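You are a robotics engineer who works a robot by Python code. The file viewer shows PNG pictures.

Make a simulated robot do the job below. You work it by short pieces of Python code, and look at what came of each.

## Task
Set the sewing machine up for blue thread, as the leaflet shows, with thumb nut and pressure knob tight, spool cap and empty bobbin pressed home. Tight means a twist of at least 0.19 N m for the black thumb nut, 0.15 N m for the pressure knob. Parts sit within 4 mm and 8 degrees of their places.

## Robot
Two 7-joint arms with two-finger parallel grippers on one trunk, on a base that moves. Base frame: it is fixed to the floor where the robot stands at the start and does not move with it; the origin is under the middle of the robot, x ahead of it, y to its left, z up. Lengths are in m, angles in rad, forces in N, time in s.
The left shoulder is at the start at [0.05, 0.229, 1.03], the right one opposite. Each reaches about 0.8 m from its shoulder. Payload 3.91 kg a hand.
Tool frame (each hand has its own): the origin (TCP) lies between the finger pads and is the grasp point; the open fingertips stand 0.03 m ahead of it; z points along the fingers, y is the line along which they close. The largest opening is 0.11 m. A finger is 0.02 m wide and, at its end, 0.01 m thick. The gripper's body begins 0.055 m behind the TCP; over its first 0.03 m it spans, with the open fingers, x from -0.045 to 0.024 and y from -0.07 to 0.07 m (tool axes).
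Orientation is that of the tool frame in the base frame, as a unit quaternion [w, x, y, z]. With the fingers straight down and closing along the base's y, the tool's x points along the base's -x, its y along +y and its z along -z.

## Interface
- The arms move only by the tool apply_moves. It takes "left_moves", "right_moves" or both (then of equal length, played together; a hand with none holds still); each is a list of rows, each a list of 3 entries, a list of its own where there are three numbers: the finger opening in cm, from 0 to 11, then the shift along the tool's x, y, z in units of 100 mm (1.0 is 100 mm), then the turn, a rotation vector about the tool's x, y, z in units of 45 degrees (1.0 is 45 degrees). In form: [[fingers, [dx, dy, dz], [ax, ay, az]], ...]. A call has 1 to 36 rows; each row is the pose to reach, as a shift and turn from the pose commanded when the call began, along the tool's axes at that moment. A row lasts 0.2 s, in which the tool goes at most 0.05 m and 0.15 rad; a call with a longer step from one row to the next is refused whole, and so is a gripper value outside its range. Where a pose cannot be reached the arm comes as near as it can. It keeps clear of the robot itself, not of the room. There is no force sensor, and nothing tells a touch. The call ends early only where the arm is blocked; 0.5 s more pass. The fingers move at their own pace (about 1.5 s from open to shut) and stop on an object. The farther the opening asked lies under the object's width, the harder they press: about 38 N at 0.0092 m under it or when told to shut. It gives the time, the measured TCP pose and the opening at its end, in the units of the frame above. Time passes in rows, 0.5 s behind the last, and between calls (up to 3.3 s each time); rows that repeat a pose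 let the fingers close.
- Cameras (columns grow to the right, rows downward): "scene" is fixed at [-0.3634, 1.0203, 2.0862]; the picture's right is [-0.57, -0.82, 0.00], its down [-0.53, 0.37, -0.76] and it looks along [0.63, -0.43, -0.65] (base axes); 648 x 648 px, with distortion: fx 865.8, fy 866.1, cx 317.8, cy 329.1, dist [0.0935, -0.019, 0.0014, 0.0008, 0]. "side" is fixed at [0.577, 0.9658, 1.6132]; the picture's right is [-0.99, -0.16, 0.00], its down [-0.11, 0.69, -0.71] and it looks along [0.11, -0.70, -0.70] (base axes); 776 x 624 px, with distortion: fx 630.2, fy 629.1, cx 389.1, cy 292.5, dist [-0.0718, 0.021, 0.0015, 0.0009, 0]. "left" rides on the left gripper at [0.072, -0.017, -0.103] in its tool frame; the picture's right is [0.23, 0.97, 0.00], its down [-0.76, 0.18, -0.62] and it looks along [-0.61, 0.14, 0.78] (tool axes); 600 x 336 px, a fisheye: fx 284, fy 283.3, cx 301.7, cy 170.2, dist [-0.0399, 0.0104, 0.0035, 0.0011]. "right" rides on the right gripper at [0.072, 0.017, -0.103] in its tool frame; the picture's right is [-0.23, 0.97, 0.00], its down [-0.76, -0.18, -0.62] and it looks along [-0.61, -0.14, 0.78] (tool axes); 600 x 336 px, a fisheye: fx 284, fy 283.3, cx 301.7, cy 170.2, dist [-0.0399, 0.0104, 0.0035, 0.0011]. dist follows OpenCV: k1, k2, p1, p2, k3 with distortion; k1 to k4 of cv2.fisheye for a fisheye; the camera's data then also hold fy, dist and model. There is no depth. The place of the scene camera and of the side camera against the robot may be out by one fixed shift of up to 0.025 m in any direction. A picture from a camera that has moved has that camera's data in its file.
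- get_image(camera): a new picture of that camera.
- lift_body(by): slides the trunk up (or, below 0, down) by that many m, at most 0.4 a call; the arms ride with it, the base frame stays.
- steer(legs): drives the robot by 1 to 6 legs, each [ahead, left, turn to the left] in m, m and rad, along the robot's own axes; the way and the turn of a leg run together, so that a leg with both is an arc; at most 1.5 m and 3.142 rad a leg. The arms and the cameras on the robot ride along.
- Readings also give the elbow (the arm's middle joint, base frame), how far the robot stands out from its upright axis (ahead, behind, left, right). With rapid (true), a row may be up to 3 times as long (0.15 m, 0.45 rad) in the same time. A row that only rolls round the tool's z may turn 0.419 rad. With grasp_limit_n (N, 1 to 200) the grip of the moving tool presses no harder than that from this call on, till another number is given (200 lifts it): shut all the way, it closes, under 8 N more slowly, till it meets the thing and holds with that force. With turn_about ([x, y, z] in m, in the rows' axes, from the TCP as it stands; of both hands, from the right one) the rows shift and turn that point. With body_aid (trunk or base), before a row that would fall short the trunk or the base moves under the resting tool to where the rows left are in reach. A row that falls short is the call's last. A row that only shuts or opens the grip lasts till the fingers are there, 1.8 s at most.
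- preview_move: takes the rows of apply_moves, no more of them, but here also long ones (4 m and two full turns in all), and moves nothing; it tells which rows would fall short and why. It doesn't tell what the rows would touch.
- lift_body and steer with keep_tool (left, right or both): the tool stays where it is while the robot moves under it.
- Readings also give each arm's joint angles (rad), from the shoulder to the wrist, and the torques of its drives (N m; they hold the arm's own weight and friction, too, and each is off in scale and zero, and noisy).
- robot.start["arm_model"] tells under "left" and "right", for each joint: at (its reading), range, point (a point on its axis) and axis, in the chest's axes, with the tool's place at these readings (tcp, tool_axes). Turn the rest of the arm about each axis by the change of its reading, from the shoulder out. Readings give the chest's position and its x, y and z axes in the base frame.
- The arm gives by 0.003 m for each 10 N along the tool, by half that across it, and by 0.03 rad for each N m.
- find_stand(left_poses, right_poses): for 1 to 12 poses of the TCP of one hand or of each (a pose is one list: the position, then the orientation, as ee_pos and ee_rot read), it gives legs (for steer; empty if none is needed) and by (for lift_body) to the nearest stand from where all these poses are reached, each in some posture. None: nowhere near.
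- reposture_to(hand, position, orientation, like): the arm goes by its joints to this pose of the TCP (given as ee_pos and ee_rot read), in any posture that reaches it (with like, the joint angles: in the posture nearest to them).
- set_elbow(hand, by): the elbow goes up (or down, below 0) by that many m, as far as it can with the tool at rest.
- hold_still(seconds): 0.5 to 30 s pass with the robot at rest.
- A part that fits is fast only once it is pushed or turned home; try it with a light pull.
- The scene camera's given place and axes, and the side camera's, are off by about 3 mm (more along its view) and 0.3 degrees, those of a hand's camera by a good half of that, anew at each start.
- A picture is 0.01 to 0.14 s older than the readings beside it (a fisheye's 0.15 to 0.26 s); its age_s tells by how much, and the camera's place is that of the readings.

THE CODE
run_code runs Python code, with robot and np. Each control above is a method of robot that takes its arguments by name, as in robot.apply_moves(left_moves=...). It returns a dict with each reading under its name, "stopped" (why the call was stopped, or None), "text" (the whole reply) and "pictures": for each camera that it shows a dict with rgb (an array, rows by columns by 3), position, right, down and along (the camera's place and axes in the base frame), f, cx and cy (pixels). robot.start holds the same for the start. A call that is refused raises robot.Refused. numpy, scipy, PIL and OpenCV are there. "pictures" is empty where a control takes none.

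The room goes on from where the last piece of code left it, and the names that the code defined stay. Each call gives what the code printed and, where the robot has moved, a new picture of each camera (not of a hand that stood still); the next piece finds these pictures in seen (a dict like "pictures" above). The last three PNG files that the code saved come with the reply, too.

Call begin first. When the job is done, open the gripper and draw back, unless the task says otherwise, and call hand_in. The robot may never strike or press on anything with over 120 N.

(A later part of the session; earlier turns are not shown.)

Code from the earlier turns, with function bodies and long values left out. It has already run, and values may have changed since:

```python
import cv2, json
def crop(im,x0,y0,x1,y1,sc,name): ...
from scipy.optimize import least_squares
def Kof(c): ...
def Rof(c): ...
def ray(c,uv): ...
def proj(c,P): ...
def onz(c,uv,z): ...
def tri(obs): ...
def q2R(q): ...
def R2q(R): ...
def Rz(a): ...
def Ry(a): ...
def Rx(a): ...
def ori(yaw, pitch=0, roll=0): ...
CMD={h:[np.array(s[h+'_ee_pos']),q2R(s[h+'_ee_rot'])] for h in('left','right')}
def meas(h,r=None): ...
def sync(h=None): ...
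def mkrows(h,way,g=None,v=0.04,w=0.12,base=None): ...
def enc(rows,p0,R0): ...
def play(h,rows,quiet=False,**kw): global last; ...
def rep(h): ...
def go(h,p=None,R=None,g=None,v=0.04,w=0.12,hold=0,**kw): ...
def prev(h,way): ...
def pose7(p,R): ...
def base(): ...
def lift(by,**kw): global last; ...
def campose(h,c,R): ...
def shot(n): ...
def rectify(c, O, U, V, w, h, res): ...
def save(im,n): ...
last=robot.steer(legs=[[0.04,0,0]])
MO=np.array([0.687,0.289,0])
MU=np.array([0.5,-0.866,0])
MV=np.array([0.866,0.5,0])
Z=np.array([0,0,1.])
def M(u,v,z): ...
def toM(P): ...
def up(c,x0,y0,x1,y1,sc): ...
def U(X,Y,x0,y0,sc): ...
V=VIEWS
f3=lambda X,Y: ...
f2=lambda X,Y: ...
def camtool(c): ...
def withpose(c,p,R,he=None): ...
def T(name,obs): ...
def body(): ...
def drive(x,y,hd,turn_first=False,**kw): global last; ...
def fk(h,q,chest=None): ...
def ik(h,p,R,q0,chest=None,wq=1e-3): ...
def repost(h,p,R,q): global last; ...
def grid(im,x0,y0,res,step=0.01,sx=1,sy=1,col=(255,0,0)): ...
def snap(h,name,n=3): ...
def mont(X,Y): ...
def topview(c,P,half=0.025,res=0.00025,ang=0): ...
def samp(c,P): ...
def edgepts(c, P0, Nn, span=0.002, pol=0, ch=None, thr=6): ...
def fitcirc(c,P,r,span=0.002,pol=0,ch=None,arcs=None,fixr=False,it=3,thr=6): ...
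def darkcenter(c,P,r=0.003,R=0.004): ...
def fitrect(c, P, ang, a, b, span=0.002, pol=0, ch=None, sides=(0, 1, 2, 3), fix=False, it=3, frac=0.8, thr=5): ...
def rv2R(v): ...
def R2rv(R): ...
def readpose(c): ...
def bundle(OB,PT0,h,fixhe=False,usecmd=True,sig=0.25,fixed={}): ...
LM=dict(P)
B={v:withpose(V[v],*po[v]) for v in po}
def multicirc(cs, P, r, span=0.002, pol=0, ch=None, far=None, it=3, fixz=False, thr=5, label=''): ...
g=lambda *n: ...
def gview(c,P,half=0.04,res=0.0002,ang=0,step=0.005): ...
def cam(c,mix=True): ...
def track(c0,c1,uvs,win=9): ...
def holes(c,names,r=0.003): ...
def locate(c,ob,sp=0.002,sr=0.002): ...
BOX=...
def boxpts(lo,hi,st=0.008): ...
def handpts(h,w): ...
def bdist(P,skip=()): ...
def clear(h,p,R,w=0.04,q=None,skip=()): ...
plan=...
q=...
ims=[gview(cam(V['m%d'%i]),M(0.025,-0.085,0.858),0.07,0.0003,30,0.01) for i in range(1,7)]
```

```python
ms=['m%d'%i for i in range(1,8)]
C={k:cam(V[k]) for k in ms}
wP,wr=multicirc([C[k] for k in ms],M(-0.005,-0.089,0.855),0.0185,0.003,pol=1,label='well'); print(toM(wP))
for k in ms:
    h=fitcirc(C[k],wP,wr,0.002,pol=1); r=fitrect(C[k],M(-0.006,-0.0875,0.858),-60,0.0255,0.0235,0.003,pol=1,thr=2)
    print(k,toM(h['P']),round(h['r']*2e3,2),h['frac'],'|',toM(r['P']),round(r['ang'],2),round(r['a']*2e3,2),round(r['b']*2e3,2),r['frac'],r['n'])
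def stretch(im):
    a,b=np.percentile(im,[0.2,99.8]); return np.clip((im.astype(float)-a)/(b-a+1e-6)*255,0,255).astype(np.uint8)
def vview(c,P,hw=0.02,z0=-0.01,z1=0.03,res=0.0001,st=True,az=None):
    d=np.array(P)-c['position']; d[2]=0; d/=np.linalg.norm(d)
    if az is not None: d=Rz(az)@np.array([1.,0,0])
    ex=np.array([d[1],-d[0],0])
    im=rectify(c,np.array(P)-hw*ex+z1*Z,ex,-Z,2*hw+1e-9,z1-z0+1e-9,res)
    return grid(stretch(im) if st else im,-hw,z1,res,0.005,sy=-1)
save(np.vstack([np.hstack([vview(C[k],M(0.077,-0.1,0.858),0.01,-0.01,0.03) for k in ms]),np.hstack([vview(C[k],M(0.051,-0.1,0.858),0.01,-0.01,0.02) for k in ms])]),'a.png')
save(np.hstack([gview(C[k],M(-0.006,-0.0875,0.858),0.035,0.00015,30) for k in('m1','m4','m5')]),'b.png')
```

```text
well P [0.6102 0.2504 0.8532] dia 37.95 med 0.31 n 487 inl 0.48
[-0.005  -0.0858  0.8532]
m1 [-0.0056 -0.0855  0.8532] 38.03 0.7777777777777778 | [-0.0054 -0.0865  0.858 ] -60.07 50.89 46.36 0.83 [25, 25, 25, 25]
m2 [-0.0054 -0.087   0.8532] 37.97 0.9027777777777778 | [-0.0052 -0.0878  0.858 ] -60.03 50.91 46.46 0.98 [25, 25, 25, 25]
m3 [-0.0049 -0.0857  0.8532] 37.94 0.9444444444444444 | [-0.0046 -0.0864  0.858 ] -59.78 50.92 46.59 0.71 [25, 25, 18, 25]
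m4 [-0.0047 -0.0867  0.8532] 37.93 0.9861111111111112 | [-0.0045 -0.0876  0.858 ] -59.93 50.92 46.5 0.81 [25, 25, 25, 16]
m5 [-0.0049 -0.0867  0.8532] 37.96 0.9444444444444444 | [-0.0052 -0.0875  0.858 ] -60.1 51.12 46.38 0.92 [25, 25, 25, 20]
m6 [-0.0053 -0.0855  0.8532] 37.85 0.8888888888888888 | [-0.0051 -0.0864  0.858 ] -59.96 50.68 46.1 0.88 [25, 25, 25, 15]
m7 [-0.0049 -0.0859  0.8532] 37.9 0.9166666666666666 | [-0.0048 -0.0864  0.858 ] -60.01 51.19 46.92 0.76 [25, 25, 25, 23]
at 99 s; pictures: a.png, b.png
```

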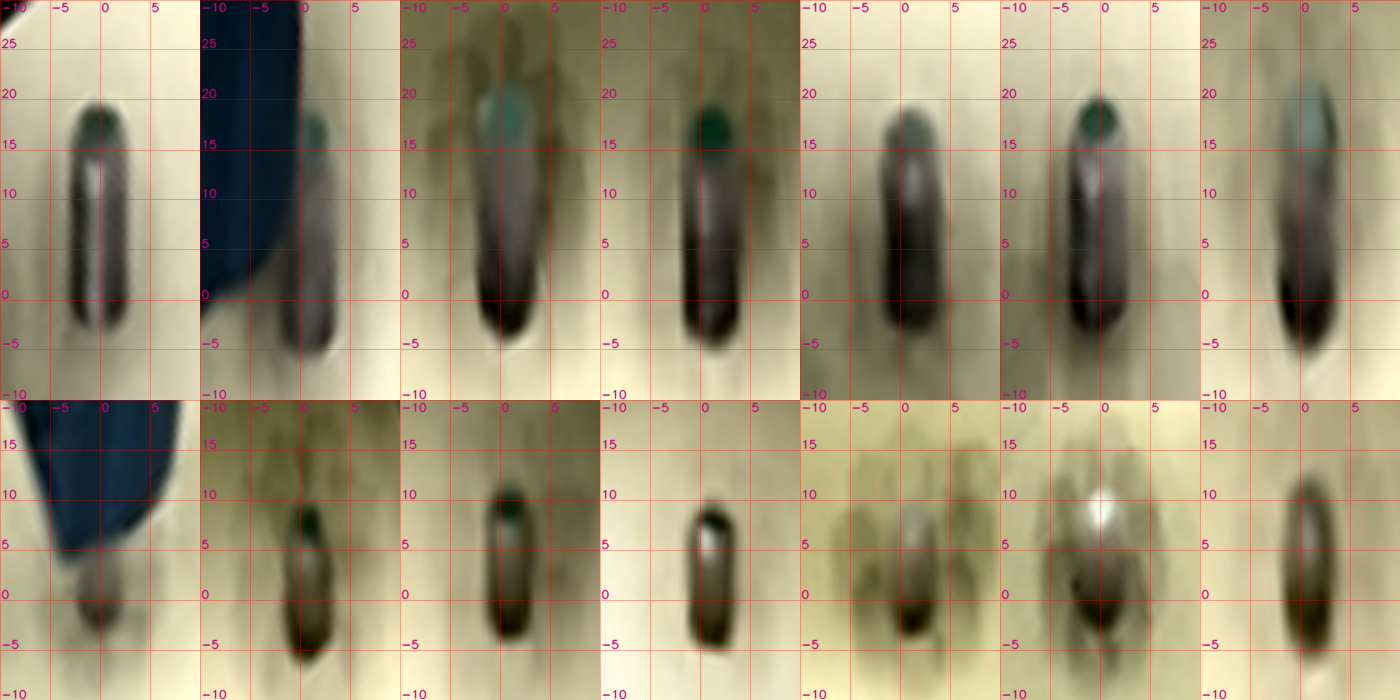

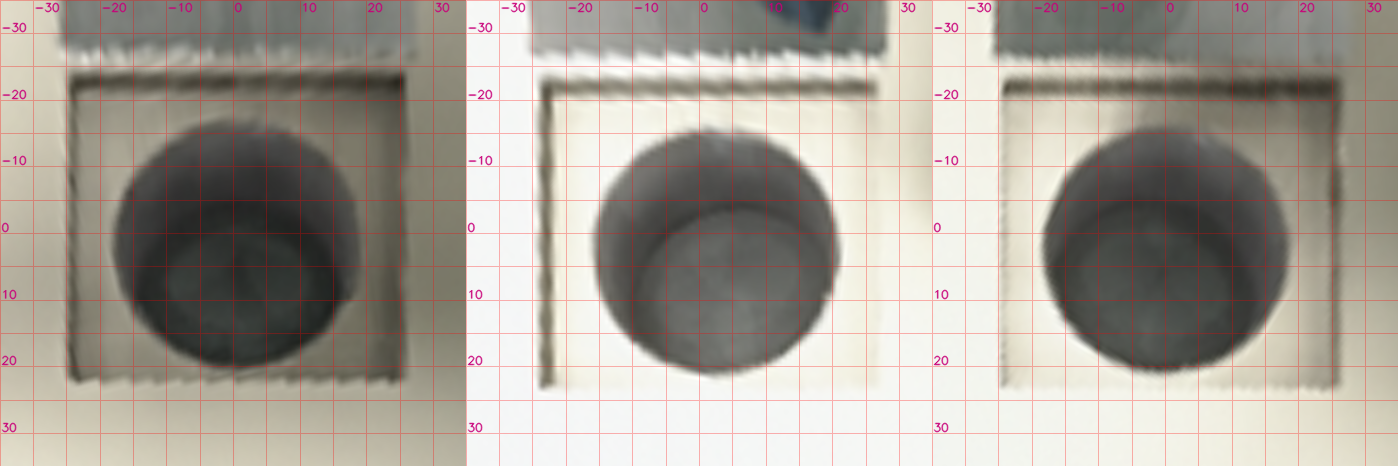

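```python
OB2=[];PT2={'well':wP}
for k in ms:
    h=fitcirc(C[k],wP,wr,0.002,pol=1); OB2.append(('well',k,h['uv']))
    r=fitrect(C[k],M(-0.005,-0.087,0.858),-60,0.0255,0.0233,0.002,pol=1,thr=2)
    for i in range(4): OB2.append(('rc%d'%i,k,proj(C[k],r['cor'][i]))); PT2['rc%d'%i]=r['cor'][i]
_,po2,P2=bundle(OB2,PT2,'left',fixhe=True)
for k in P2: print(k,P2[k],toM(P2[k]))
for k in po2: B[k]=withpose(V[k],*po2[k])
def lateral(c,P,z0,z1,r,span=0.002,pol=1,ch=None):
    d=np.array(P)-c['position']; d[2]=0; d/=np.linalg.norm(d); ex=np.array([d[1],-d[0],0])
    zs=np.linspace(z0,z1,15); base=np.c_[np.tile(P[:2],(15,1)),zs]; o=[]
    for sg in(1,-1):
        off,m,ok=edgepts(c,base+sg*r*ex,np.tile(sg*ex,(15,1)),span,pol,ch,3)
        if ok.sum()<5: return None
        o.append(np.median(off[ok]))
    return ex,ex@np.r_[P[:2],0]+(o[0]-o[1])/2,2*r+o[0]+o[1]
def axisfit(cs,P,z0,z1,r,label='',**kw):
    P=np.array(P,float)
    for it in range(2):
        L=[x for x in(lateral(c,P,z0,z1,r,**kw) for c in cs) if x]
        A=np.array([x[0][:2] for x in L]);b=np.array([x[1] for x in L]); P[:2]=np.linalg.lstsq(A,b,rcond=None)[0]
    print(label,P,toM(P),'res',np.round((A@P[:2]-b)*1e3,2),'dia',np.round([x[2]*1e3 for x in L],1)); return P
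sP=axisfit([B[k] for k in ms if k!='m2'],M(0.077,-0.1,0.858),0.860,0.868,0.003,'stud')
pP=axisfit([B[k] for k in ms if k!='m1'],M(0.051,-0.1,0.858),0.858,0.862,0.0022,'pin')
multicirc([B[k] for k in ms],P2['well']-[0,0,0.018],0.017,0.004,far=60,thr=1,label='wellfloor',pol=-1)
```

```text
px rms 0.096 he d [ 0.0002  0.0004 -0.0001] [-0.  0. -0.] sd [0.01  0.01  0.01  0.001 0.001 0.001] cmdoff [0.0453 0.2443 0.035 ]
m1 vs cmd [-0.5  -0.82 -0.07] [ 0.27 -0.01 -0.16] vs read [0.05 0.01 0.03] [-0.06  0.01  0.02]
m2 vs cmd [0.66 0.15 0.36] [-0.13  0.04  0.17] vs read [0.85 0.29 0.09] [ 0.02 -0.05 -0.02]
m3 vs cmd [-0.51 -0.2  -0.15] [-0.13  0.06  0.15] vs read [-0.11  0.1  -0.24] [ 0.    0.02 -0.05]
m4 vs cmd [-0.01  0.87  0.3 ] [ 0.15 -0.15 -0.02] vs read [0.58 0.11 0.04] [ 0.01  0.01 -0.03]
m5 vs cmd [1.   0.92 0.1 ] [ 0.13 -0.11 -0.21] vs read [-0.26  0.08  0.07] [ 0.01 -0.    0.05]
m6 vs cmd [-0.1   0.38 -0.12] [-0.11  0.07  0.09] vs read [-0.8  -1.43  0.14] [ 0.01 -0.   -0.02]
m7 vs cmd [ 0.06  0.22 -0.15] [ 0.03 -0.13 -0.04] vs read [-0.16  0.03 -0.15] [-0.02  0.04  0.01]
rc0 [0.6428 0.2399 0.8569] [ 0.0205 -0.0628  0.8569]
rc1 [0.6174 0.2846 0.8565] [-0.031  -0.0625  0.8565]
rc2 [0.5768 0.2611 0.8565] [-0.031  -0.1094  0.8565]
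rc3 [0.6023 0.2165 0.8568] [ 0.0205 -0.1096  0.8568]
well [0.61   0.2505 0.8529] [-0.0052 -0.086   0.8529]
stud [0.6389 0.1717 0.858 ] [ 0.0775 -0.1003  0.858 ] res [ 0.19 -0.15 -0.19 -0.17  0.23  0.07] dia [5.8 6.2 5.9 5.7 6.  5.9]
pin [0.6259 0.194  0.858 ] [ 0.0517 -0.1004  0.858 ] res [ 0.06  0.   -0.02 -0.01 -0.11  0.07] dia [4.9 4.6 4.6 4.7 7.1 5.2]
wellfloor P [0.61   0.2505 0.8407] dia 24.93 med 0.23 n 163 inl 0.64
at 99 s; pictures: none, as the robot has not moved
```

```python
LM.update(P2); BED=0.8567; LM['stud']=np.r_[sP[:2],BED]; LM['pin']=np.r_[pP[:2],BED]
def tcp_for(E,R,gx=0.): return np.array(E)-R@np.array([gx,0,0.03])
def drawpoly(im,c,P,col,x0,y0,sc,closed=True):
    uv=(proj(c,np.array(P))-[x0,y0]+.5)*sc-.5
    cv2.polylines(im,[np.round(uv*16).astype(np.int32)],closed,col,1,cv2.LINE_AA,4)
def circ(P,r,R=np.eye(3),n=48):
    a=np.linspace(0,2*np.pi,n,endpoint=False); return np.array(P)+(np.c_[np.cos(a),np.sin(a),0*a]*r)@R.T
def foot(p,R,w):
    return [p+np.array([[-.01,sg*w/2,.03],[.01,sg*w/2,.03],[.01,sg*(w/2+.01),.03],[-.01,sg*(w/2+.01),.03]])@R.T for sg in(1,-1)]
def show(c,polys=(),box=(200,40,400,200),sc=5):
    im=up(c,*box,sc)
    for i,(P,col) in enumerate(polys): drawpoly(im,c,P,col,box[0],box[1],sc)
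    return im
GRN=(0,255,0);RED=(255,0,0);YEL=(255,255,0);CYA=(0,255,255)
def look(name='tmp',h='left'): return cam(snap(h,name))
def nudge(d,h='left',hold=2,**kw): return go(h,CMD[h][0]+np.array(d),hold=hold,quiet=True,**kw)
PW=18
print(clear('left',tcp_for(np.r_[LM['well'][:2],0.859],ori(30,PW),0.004),ori(30,PW),0.04))
go('left',M(-0.14,-0.14,0.96),ori(20,10),quiet=True)
go('left',[0.62,0.48,0.96],ori(10,10),g=4.8,quiet=True)
R=ori(0,PW); pg=tcp_for(LM['case']-[0,0,0.0055],R,0.004)
go('left',pg+[0,0,0.08],R,quiet=True)
go('left',pg+[0,0,0.018],R,hold=2,v=0.02)
c=look(); h=fitcirc(c,LM['case'],0.0125,0.002,pol=1,thr=2); print(h['P']-LM['case'],h['r'],h['frac'])
save(show(c,[(circ(LM['case'],0.01675),GRN)]+[(f,RED) for f in foot(pg,R,0.048)],box=(180,20,420,190)),'a.png')
```

```text
([(0.0125, 'box', 'dial'), (0.0248, 'fing', 'bed'), (0.0316, 'body', 'dial')], array([ 1.49,  0.55, -1.69,  1.65,  1.26, -1.63,  2.34]), 0.0)
left t=106 pos [0.7525 0.6082 0.8596] err mm [-0.1 -0.9 -1.1] rot err deg [ 0.11 -0.06  0.02] w 0.0485 q [ 1.35  1.65 -1.67  1.83  1.22 -1.07  1.  ]
[0.0009 0.0005 0.    ] 0.012573913493800663 0.9305555555555556
at 106 s; pictures: scene, left, side, a.png
```

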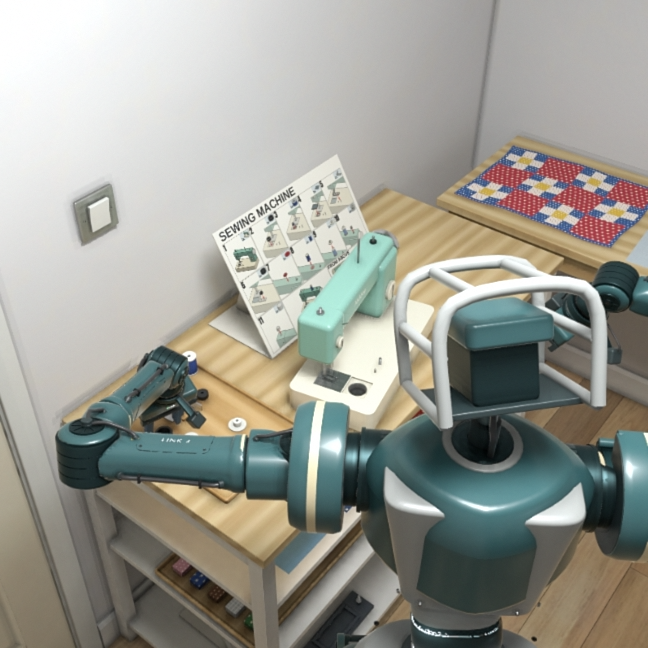

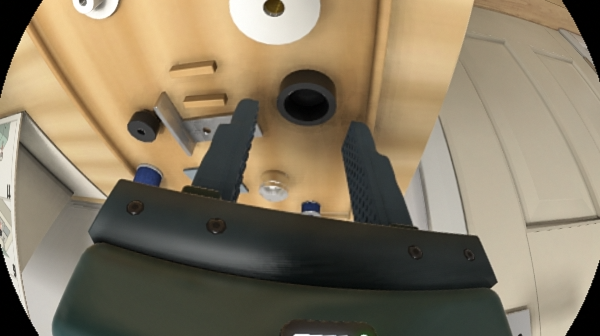

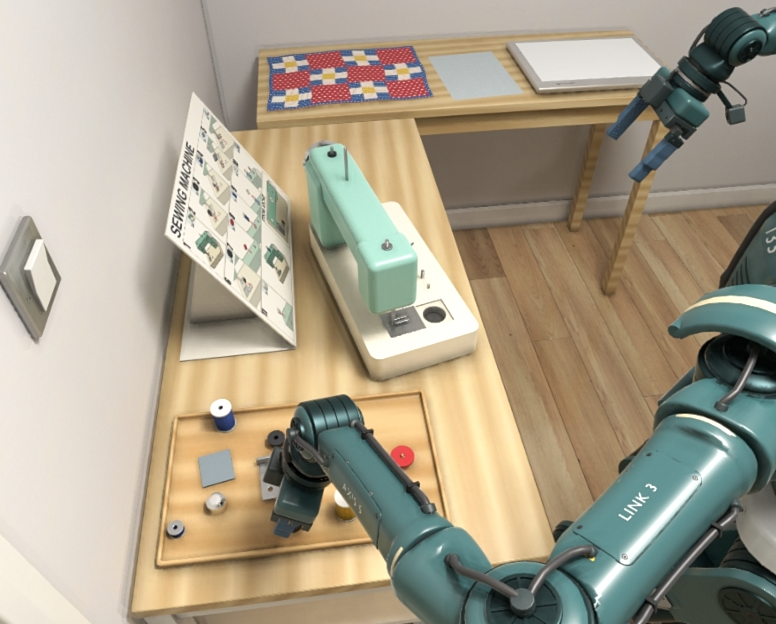

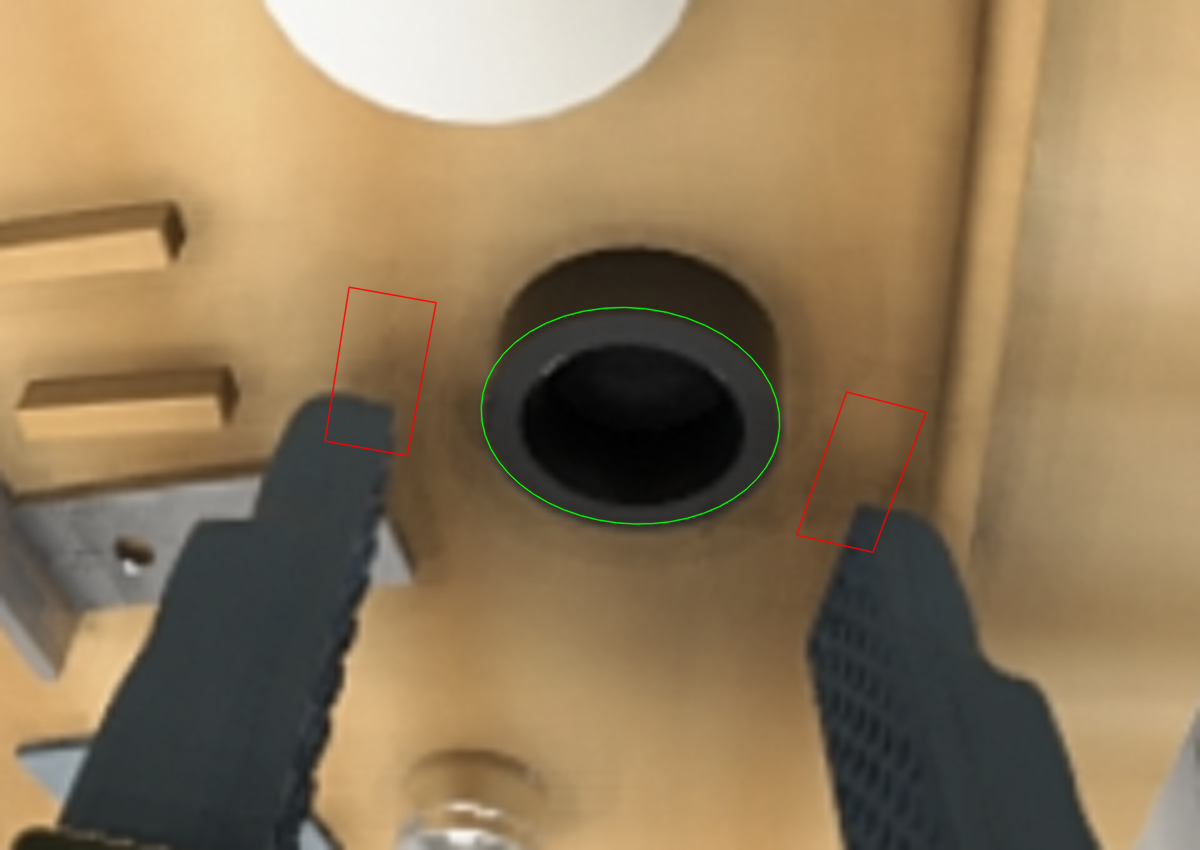

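```python
def grip(g,lim=None,h='left',n=1):
    kw={'grasp_limit_n':lim} if lim else {}
    r=play(h,[(g,CMD[h][0],CMD[h][1])]*n,quiet=True,**kw); print('width',last[h+'_gripper_width']); return r
def intool(c,P): p,R=c['pose']; return R.T@(np.array(P)-p)
def inworld(c,Pt): p,R=c['pose']; return p+R@np.array(Pt)
go('left',pg+[0.0005,0.0003,0.005],g=4.4,v=0.01,hold=2,quiet=True)
go('left',pg+[0.0005,0.0003,0],hold=2)
c=look(); h=fitcirc(c,LM['case'],0.0125,0.002,pol=1,thr=2); print('pre',intool(c,h['P'])*1e3,'want',R.T@(LM['case']-pg)*1e3,h['frac'])
grip(0,12,n=3)
c=look(); h=fitcirc(c,LM['case'],0.0125,0.002,pol=1,thr=2); caseT=intool(c,h['P']); print('held',caseT*1e3,h['frac'])
A=show(c,[(circ(h['P'],0.01675),GRN)],box=(230,60,380,180))
nudge([0,0,0.03],v=0.01)
c=look(); h=fitcirc(c,inworld(c,caseT),0.0125,0.002,pol=1,thr=2); print('lifted',intool(c,h['P'])*1e3,h['frac'],last['left_gripper_width'])
save(np.hstack([A,show(c,[(circ(inworld(c,caseT),0.01675),GRN),(circ(inworld(c,caseT)-[0,0,0.0135],0.01675),YEL)],box=(230,60,380,180))]),'a.png')
```

```text
left t=108 pos [0.7524 0.6095 0.8436] err mm [-0.7  0.1  0.9] rot err deg [ 0.11 -0.06  0.02] w 0.0433 q [ 1.32  1.63 -1.7   1.81  1.2  -1.02  1.02]
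pre [ 2.7431 -0.0221 25.0817] want [ 2.3004  0.     24.7692] 1.0
width 0.0326
held [ 2.7086 -0.1779 24.983 ] 1.0
lifted [ 2.697  -0.1981 24.9867] 1.0 0.0326
at 110 s; pictures: scene, left, side, a.png
```

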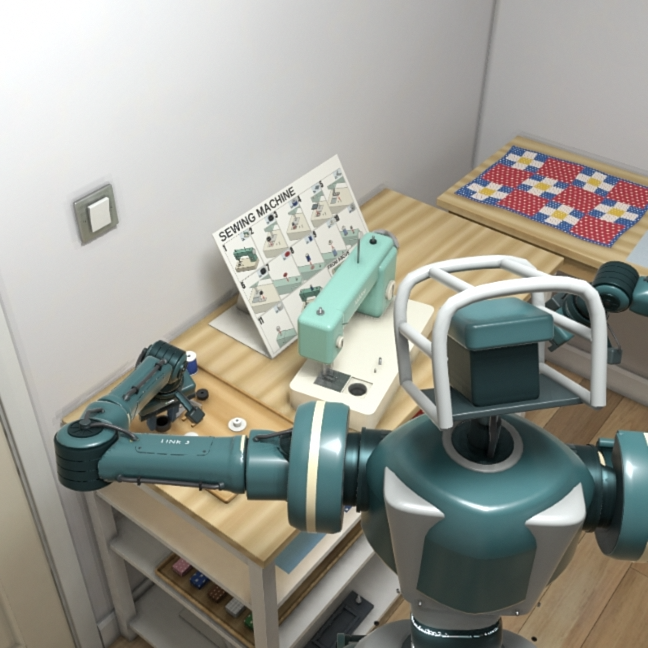

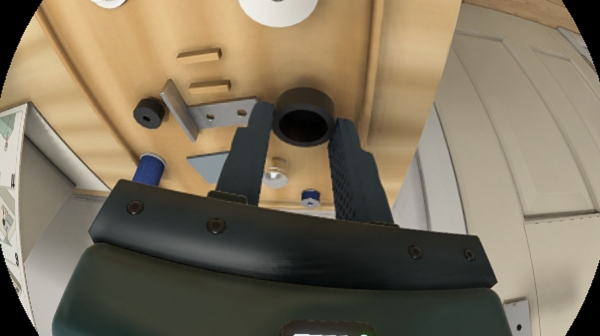

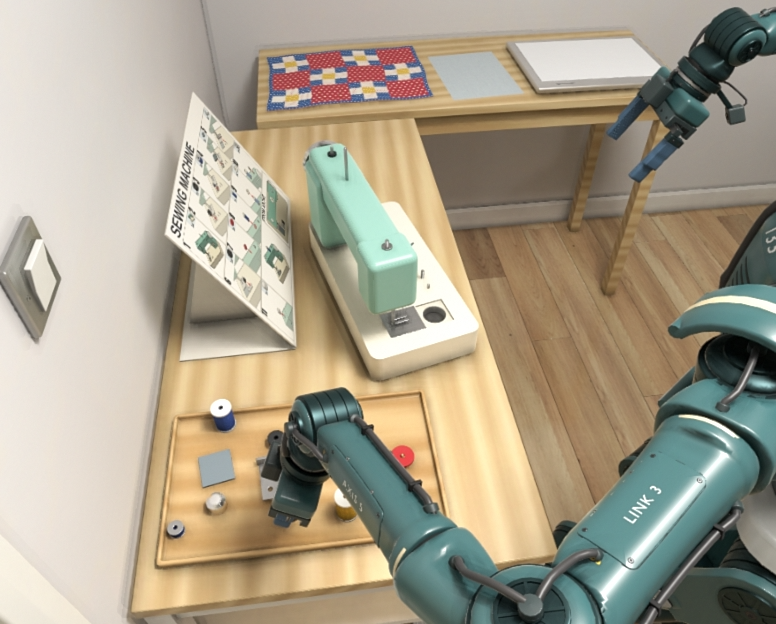

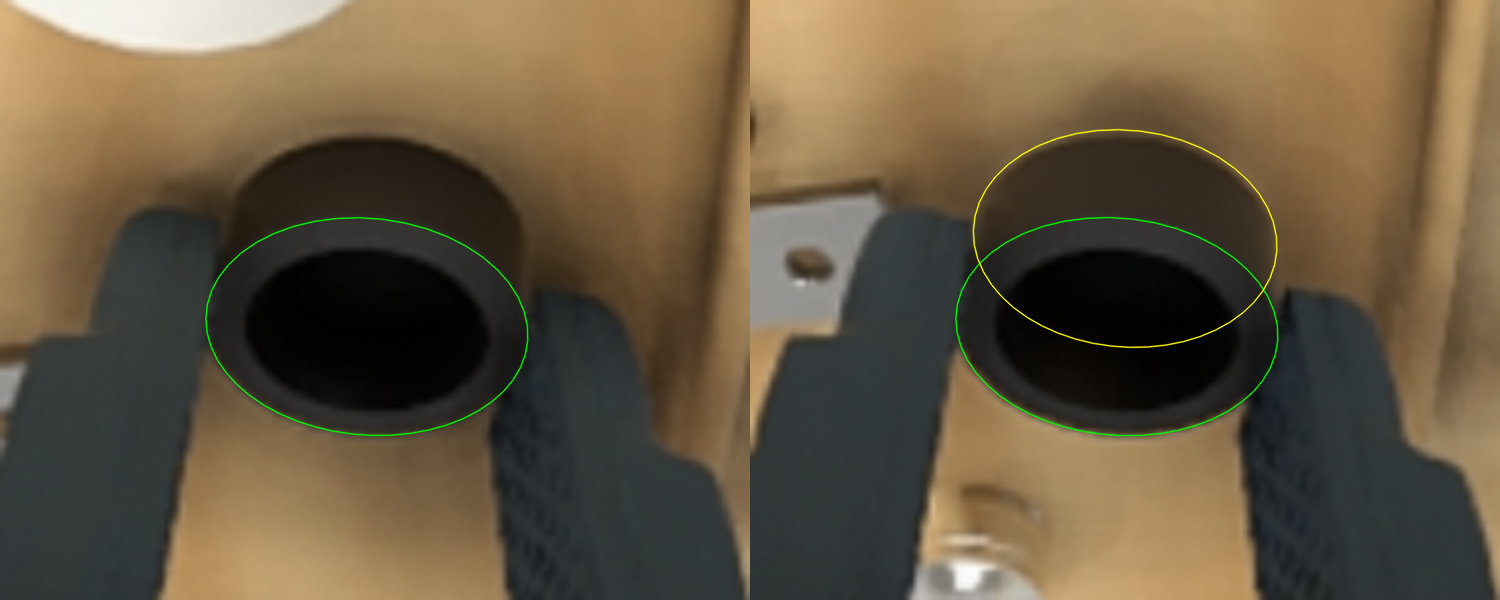

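```python
def E_circle(P,r,pol=1,ch=None,n=60):
    Nn=circ([0,0,0],1,n=n); return (np.array(P)+r*Nn,Nn,pol,ch)
def E_line(A,B_,N,pol=1,ch=None,n=20,m=0.1):
    t=np.linspace(m,1-m,n)[:,None]; return (np.array(A)*(1-t)+np.array(B_)*t,np.tile(N,(n,1)),pol,ch)
def hull_mask(c,sets,pad=3):
    m=np.zeros(c['rgb'].shape[:2],np.uint8)
    for P in sets: cv2.fillConvexPoly(m,cv2.convexHull(np.round(proj(c,P)).astype(np.int32)),1)
    return cv2.dilate(m,np.ones((2*pad+1,2*pad+1),np.uint8))
def hand_sets(c):
    p,R=c['pose']; w=c['w']; S=[]
    for sg in(1,-1):
        S.append(boxpts([-.011,sg*(w/2-.001),0.0],[.011,sg*(w/2+.0115),.031],0.1)); S.append(boxpts([-.011,sg*(w/2-.001),-.055],[.011,sg*(w/2+.017),.004],0.1))
    for y in np.arange(-0.06,0.06,0.02): S.append(boxpts([-.024,y,-.085],[.025,y+0.02,-.054],0.1))
    return [p+P@R.T for P in S]
def loc_edges(c,EE,occ=(),span=0.003,sp=0.001,sr=0.0015,it=3,verbose=True,thr=3):
    p0,R0=c['pose']; x=np.zeros(6); mask=hull_mask(c,hand_sets(c)+list(occ))
    mk=lambda x:dict(withpose(c,p0+x[:3]*1e-3,rv2R(x[3:]*1e-2)@R0),pose=(p0+x[:3]*1e-3,rv2R(x[3:]*1e-2)@R0))
    samp(c,np.zeros((1,3)))
    for i in range(it):
        d=mk(x); PP=[];NN=[];UV=[]
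        for P,Nn,pol,ch in EE:
            uv=proj(d,P); iu=np.round(uv).astype(int); vis=(iu[:,0]>2)&(iu[:,0]<597)&(iu[:,1]>2)&(iu[:,1]<333)
            vis[vis]=mask[iu[vis,1],iu[vis,0]]==0
            if vis.sum()<3: continue
            P,Nn=P[vis],Nn[vis]; off,m,ok=edgepts(d,P,Nn,span if i==0 else 0.0012,pol,ch,thr)
            P,Nn,off=P[ok],Nn[ok],off[ok]
            if len(P)==0: continue
            view=P-d['position']; Tn=np.cross(Nn,np.where(np.abs(Nn[:,2:3])>.9,view,Z)) if not len(EE) else None
            PP.append(P);NN.append(Nn);UV.append(proj(d,P+off[:,None]*Nn))
        PP,NN,UV=map(np.concatenate,(PP,NN,UV))
        tg=proj(d,PP+np.cross(Z,NN)*1e-4)-proj(d,PP); tg/=np.linalg.norm(tg,axis=1)[:,None]; n2=np.c_[tg[:,1],-tg[:,0]]
        f=lambda x:np.r_[((proj(mk(x),PP)-UV)*n2).sum(1)/0.4,x[:3]*1e-3/sp,x[3:]*1e-2/sr]
        rho=lambda z:np.vstack([np.where(np.arange(len(z))<len(PP),np.log1p(z),z),np.where(np.arange(len(z))<len(PP),1/(1+z),1),np.where(np.arange(len(z))<len(PP),-1/(1+z)**2,0)])
        sol=least_squares(f,x,loss=rho); x=sol.x
    r=f(x)[:-6]*0.4; d=mk(x); d['n']=len(r); d['inl']=(np.abs(r)<0.5).mean(); d['UV']=UV
    if verbose: print('loc n',len(r),'inl %.2f'%d['inl'],'shift',x[:3].round(2),'rot',np.degrees(x[3:]*1e-2).round(2),'vs cmd',((d['pose'][0]-c['cmd'][0])*1e3).round(2))
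    return d
RC=np.array([M(0.0205,-0.0627,BED),M(-0.031,-0.0627,BED),M(-0.031,-0.1095,BED),M(0.0205,-0.1095,BED)])
E_rec=[E_line(RC[0],RC[1],MV),E_line(RC[1],RC[2],-MU),E_line(RC[2],RC[3],-MV),E_line(RC[3],RC[0],MU)]
r=[fitrect(B[k],M(-0.0052,-0.035,BED),-60,0.026,0.025,0.003,pol=1,sides=(0,2),thr=3,frac=0.7) for k in('m1','m2','m3','m6','m7')]
print([(toM(x['P']).round(4),round(x['a']*2e3,2),round(x['ang'],2),x['frac']) for x in r])
E_well=[E_circle(LM['well'],0.01895)]
def cyl(P,r,h): return np.r_[circ(P,r,n=24),circ(np.array(P)-h*Z,r,n=24)]
def carry_to_bed(p,R,g=None):
    z=0.96
    way=[(np.r_[CMD['left'][0][:2],z],CMD['left'][1]),(np.array([0.60,0.47,z]),R),(M(-0.13,-0.135,z),R),(M(toM(p)[0],-0.135,z-0.01),R),(p,R)]
    return play('left',mkrows('left',way+[way[-1]]*2,v=0.03))
def back_to_tray(R,g=None):
    p=CMD['left'][0]; R0=CMD['left'][1]; z=0.96
    way=[(p+[0,0,0.02],R0),(M(toM(p)[0],-0.135,z-0.01),R0),(M(-0.13,-0.135,z),R0),(np.array([0.60,0.47,z]),R0),(np.array([0.70,0.53,z]),R)]
    return play('left',mkrows('left',way,g=g,v=0.035),quiet=True)
R=ori(30,PW); tgt=np.r_[LM['well'][:2],0.8645]; p=tgt+[0,0,0.022]-R@caseT
print(clear('left',p,R,0.035))
carry_to_bed(p,R)
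c=look(); d=loc_edges(c,E_rec+E_well,[cyl(inworld(c,caseT),0.017,0.013)])
h=fitcirc(d,inworld(d,caseT),0.0125,0.002,pol=1,thr=2); print('in hand',intool(d,h['P'])*1e3,'err',(h['P']-tgt)*1e3)
save(show(d,[(circ(LM['well'],0.019),GRN),(RC,GRN),(circ(h['P'],0.01675),YEL)],box=(200,20,420,180)),'a.png')
```

```text
[(array([-0.0062,  0.0875,  0.8567]), np.float64(52.0), np.float64(-59.75), np.float64(0.0)), (array([-0.004 ,  0.2392,  0.8567]), np.float64(52.0), np.float64(-60.21), np.float64(0.0)), (array([-0.0056, -0.0609,  0.8567]), np.float64(53.59), np.float64(-61.63), np.float64(0.34)), (array([-0.0042,  0.3571,  0.8567]), np.float64(52.0), np.float64(-60.19), np.float64(0.0)), (array([-0.0098,  0.0138,  0.8567]), np.float64(50.51), np.float64(-49.96), np.float64(0.16))]
([(0.0124, 'box', 'dial'), (0.0313, 'body', 'dial'), (0.0368, 'fing', 'dial')], array([ 1.49,  0.57, -1.6 ,  1.66,  1.27, -1.72,  2.32]), 0.0)
left t=116 pos [0.6058 0.2502 0.9115] err mm [0.4 2.1 0.4] rot err deg [ 0.06  0.16 -0.3 ] w 0.0326 q [ 1.56  0.56 -1.7   1.66  1.32 -1.66  2.33]
loc n 83 inl 0.84 shift [-0.18 -0.75  0.09] rot [ 0.    0.   -0.03] vs cmd [-0.08 -0.17  0.02]
in hand [ 2.7977 -0.1847 24.9542] err [-0.2192 -0.2169 22.012 ]
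at 116 s; pictures: scene, left, side, a.png
```

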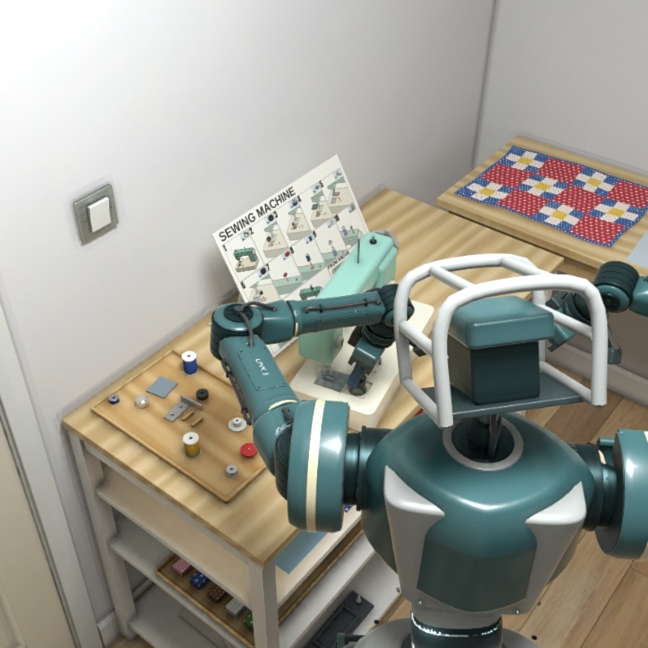

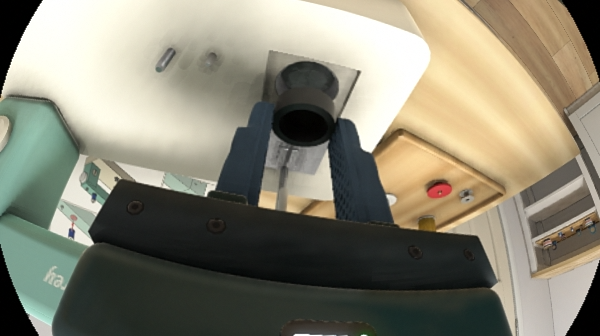

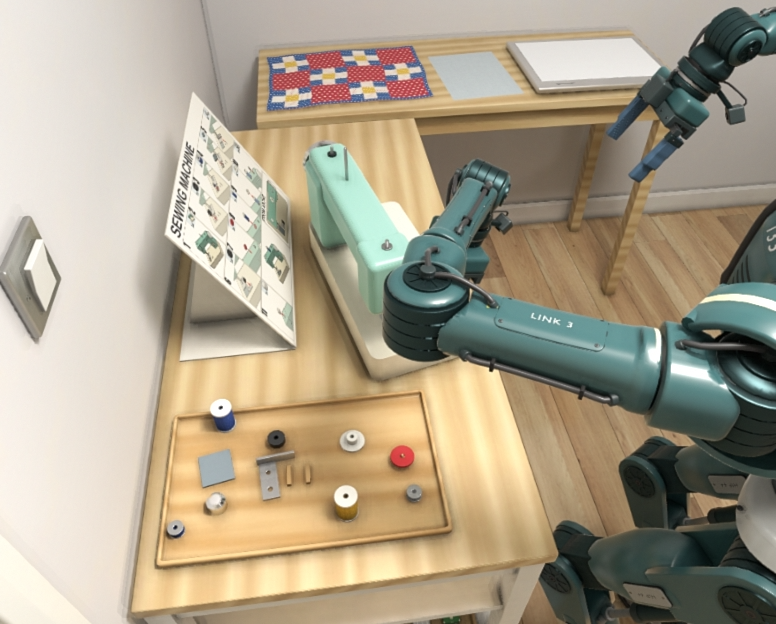

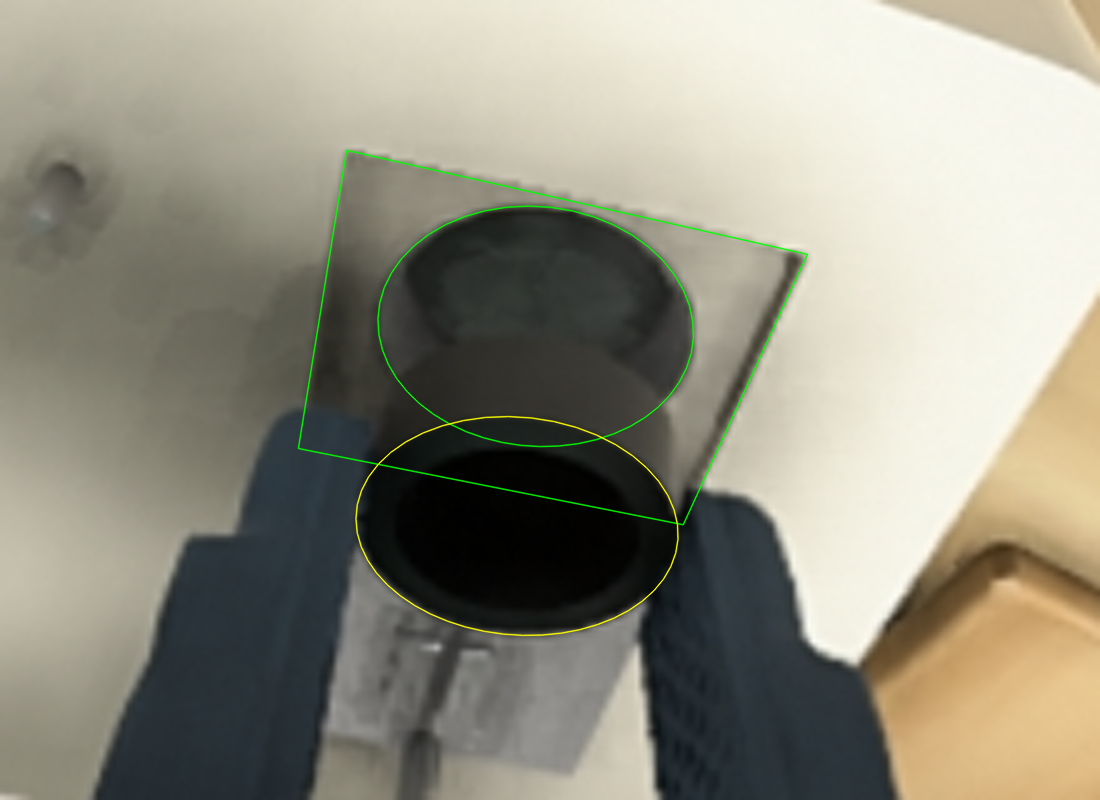

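```python
def servo(PT_,tgt,EE,occf,dzs,fit=None,tol=0.00025,gain=1.0):
    for dz in dzs:
        for i in range(3):
            c=look(); d=loc_edges(c,EE,occf(c),verbose=False)
            e=inworld(d,PT_)-(np.array(tgt)+dz*Z)
            print('dz %.1f'%(dz*1e3),'err',(e*1e3).round(2),'n',d['n'],'inl %.2f'%d['inl'],('inhand %s'%(fit(d),) if fit else ''))
            if np.linalg.norm(e)<tol*1.5: break
            nudge(-e*gain,v=0.01)
    return d
occ=lambda c:[cyl(inworld(c,caseT),0.017,0.013)]
fit=lambda d:(intool(d,fitcirc(d,inworld(d,caseT),0.0125,0.002,pol=1,thr=1)['P'])*1e3).round(2)
d=servo(caseT,tgt,E_rec+E_well,occ,[0.005,0.0],fit)
save(show(d,[(circ(LM['well'],0.019),GRN),(RC,GRN)],box=(220,50,400,180),sc=6),'a.png')
```

```text
dz 5.0 err [-0.13 -0.15 16.98] n 83 inl 0.86 inhand [ 2.8  -0.18 24.95]
dz 5.0 err [-0.34  0.09 -0.7 ] n 52 inl 0.90 inhand [ 2.82 -0.19 24.95]
dz 5.0 err [-0.86 -0.41  1.09] n 57 inl 0.81 inhand [ 2.82 -0.19 24.95]
dz 0.0 err [0.15 0.76 4.83] n 58 inl 0.90 inhand [ 2.81 -0.19 24.95]
dz 0.0 err [ 0.44 -0.45  0.34] n 32 inl 0.88 inhand [ 2.8  -0.2  24.95]
dz 0.0 err [ 0.34 -0.42  0.22] n 30 inl 1.00 inhand [ 2.81 -0.19 24.95]
at 120 s; pictures: scene, left, side, a.png
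```

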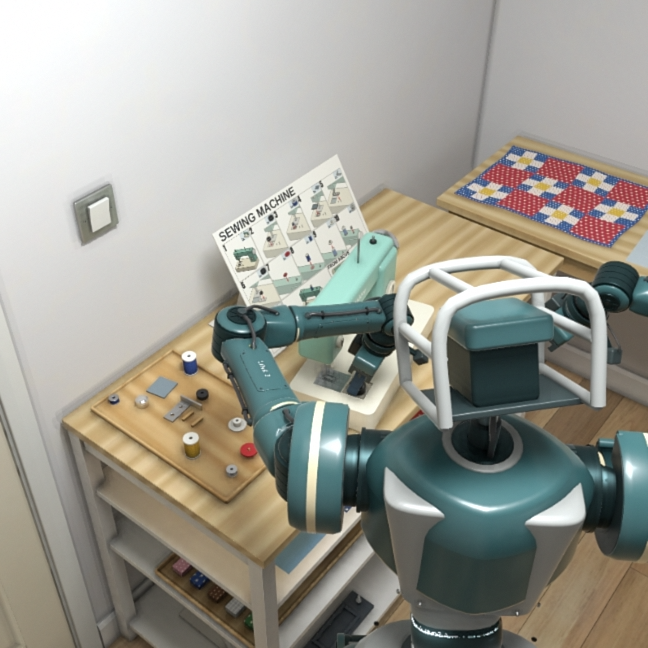

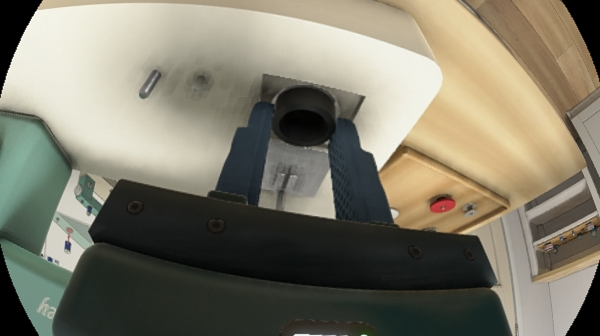

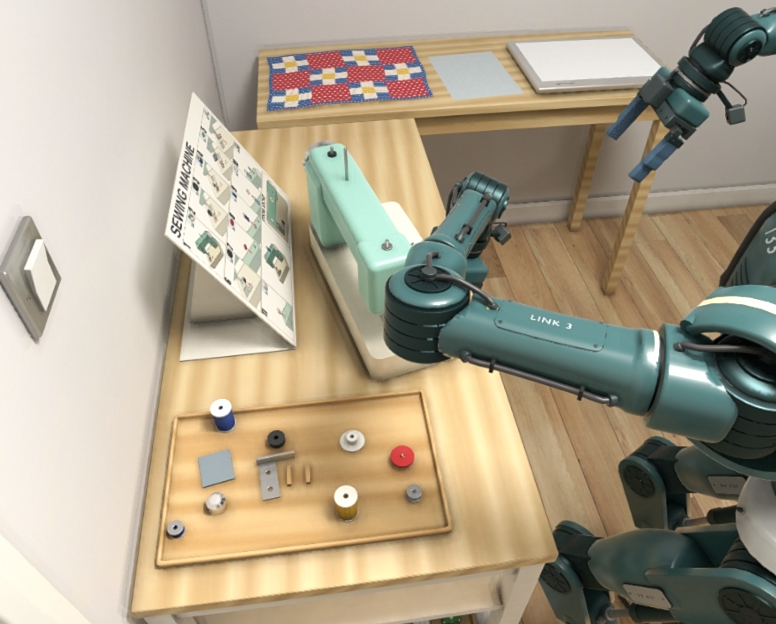

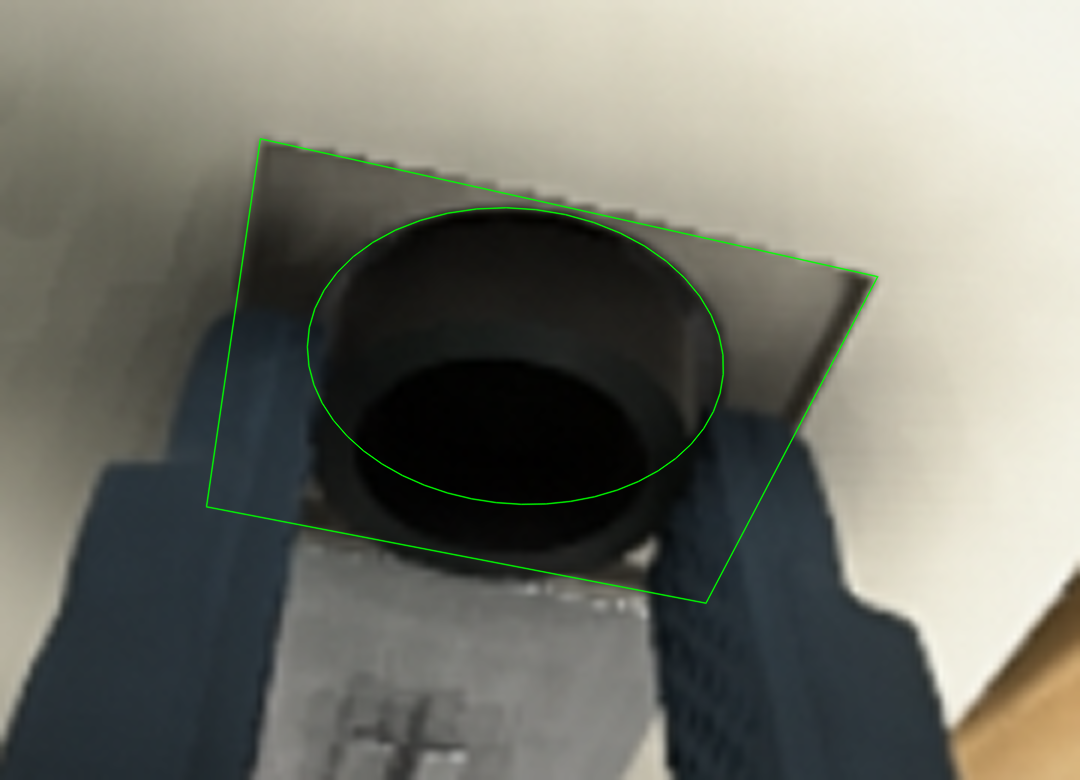

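```python
nudge([0,0,0.0003])
grip(3.9,n=3)
nudge([0,0,0.02],v=0.01)
go('left',M(-0.005,-0.108,0.915),ori(30,5),g=7,hold=3,v=0.02)
c=look('k1'); d=loc_edges(c,E_rec+E_well)
A=show(d,[(circ(LM['well'],0.019),GRN),(RC,GRN)],box=(240,50,380,170),sc=5)
save(np.hstack([A,(255*(up(d,240,50,380,170,5)/255.)**0.5).astype(np.uint8)]),'a.png')
```

```text
width 0.0391
left t=124 pos [0.5918 0.2389 0.9165] err mm [ 0.8 -0.4  1.5] rot err deg [-0.14 -0.02 -0.32] w 0.0702 q [ 1.53  0.61 -1.62  1.66  1.46 -1.56  2.27]
loc n 139 inl 0.97 shift [-1.26 -0.25  0.27] rot [-0.01  0.04 -0.  ] vs cmd [-0.83 -0.57  0.73]
at 124 s; pictures: scene, left, side, a.png
```

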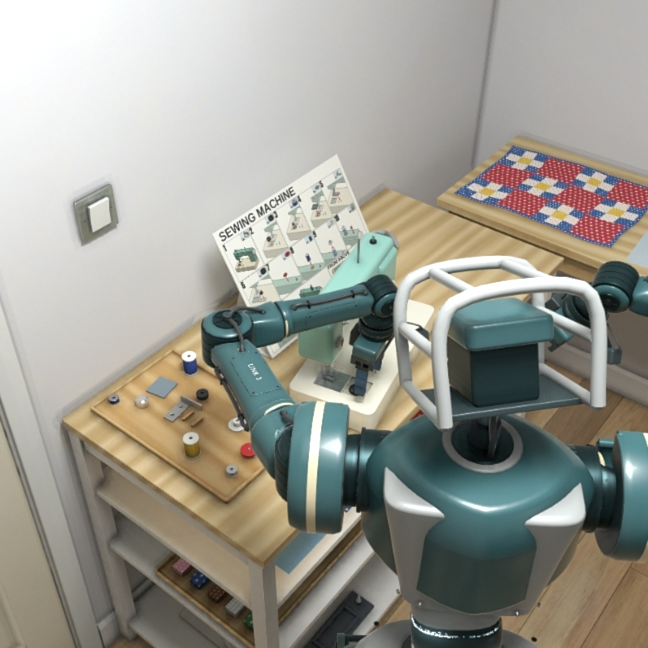

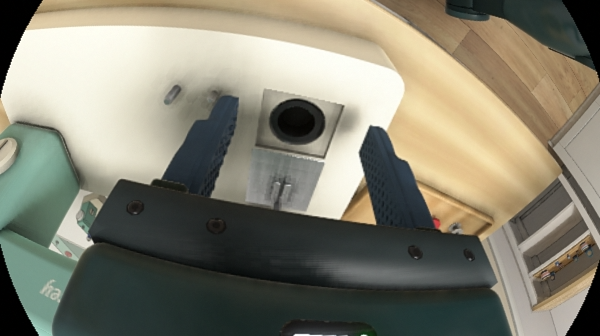

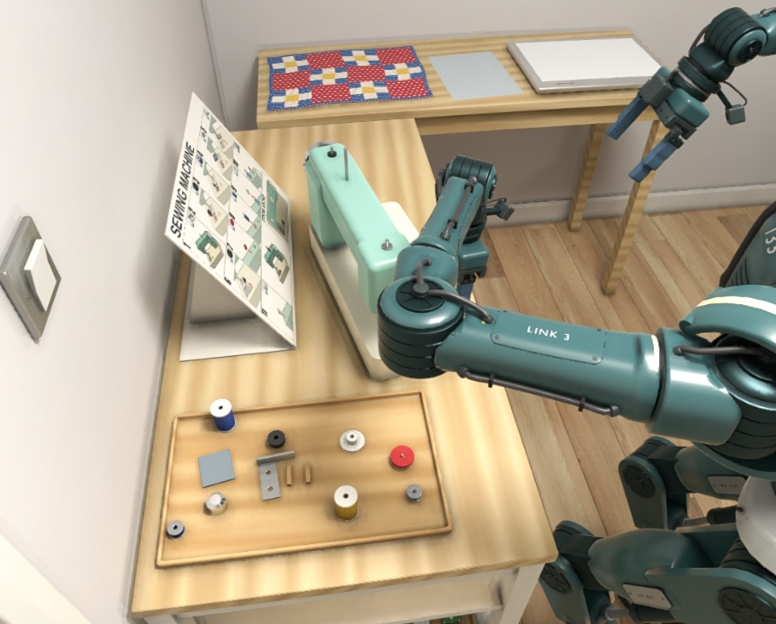

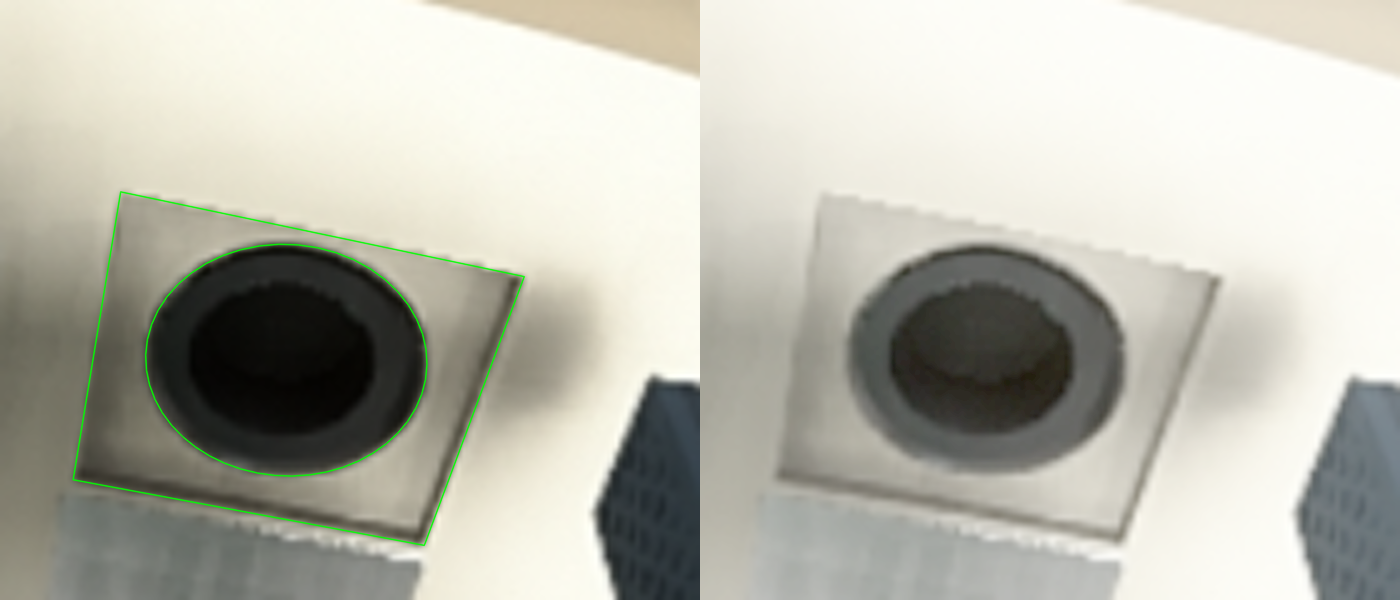

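```python
K=[d]
for p,R in[(M(0.05,-0.12,0.925),ori(15,10)),(M(-0.03,-0.125,0.92),ori(45,18))]:
    go('left',p,R,g=11,hold=3,quiet=True); K.append(loc_edges(look(),E_rec+E_well))
cin,_=multicirc(K,LM['well']-[0,0,0.001],0.0125,0.002,pol=1,thr=1.5,label='case inner'); print(toM(cin),(cin-LM['well'])*1e3)
def fitline(cs,A,B_,N,pol=1,ch=None,span=0.003):
    out=[]
    for c in cs:
        P,Nn,_,_=E_line(A,B_,N); off,m,ok=edgepts(c,P,Nn,span,pol,ch,3)
        out.append(np.round(np.median(off[ok])*1e3,2) if ok.sum()>8 else None)
    return out
cs=[B[k] for k in('m1','m2','m3','m6','m7')]
print(fitline(cs,M(-0.032,-0.058,BED),M(-0.032,-0.015,BED),-MU),fitline(cs,M(0.0215,-0.058,BED),M(0.0215,-0.015,BED),MU))
print(fitline(cs,M(-0.03,-0.058,BED),M(0.02,-0.058,BED),-MV))
print(fitline([B[k] for k in ms],M(-0.03,-0.142,BED),M(0.1,-0.142,BED),-MV,pol=-1,ch=[0,0,1]))
print(fitline([B[k] for k in ms],M(-0.062,-0.12,BED),M(-0.062,-0.03,BED),-MU,pol=-1,ch=[0,0,1],span=0.006))
```

```text
loc n 104 inl 0.93 shift [-0.37 -0.05  0.72] rot [ 0.03  0.01 -0.04] vs cmd [ 0.04 -0.26  0.22]
loc n 131 inl 0.96 shift [-0.94 -0.71  0.82] rot [-0.    0.02  0.01] vs cmd [-0.94 -1.02  0.87]
case inner P [0.6101 0.2499 0.8523] dia 25.13 med 0.10 n 216 inl 0.91
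[-0.0046 -0.0862  0.8523] [ 0.1127 -0.6732 -0.5591]
[np.float64(-0.05), np.float64(0.17), np.float64(0.23), np.float64(0.2), np.float64(0.08)] [np.float64(0.26), np.float64(0.39), np.float64(0.12), np.float64(0.39), np.float64(0.19)]
[np.float64(1.65), np.float64(1.61), np.float64(1.36), np.float64(0.99), np.float64(1.47)]
[np.float64(-0.18), np.float64(0.01), np.float64(-0.21), np.float64(-0.02), np.float64(0.0), np.float64(-0.22), np.float64(-0.03)]
[np.float64(2.96), np.float64(3.16), np.float64(3.06), np.float64(3.38), np.float64(3.14), np.float64(3.02), np.float64(3.17)]
at 127 s; pictures: scene, left, side
```

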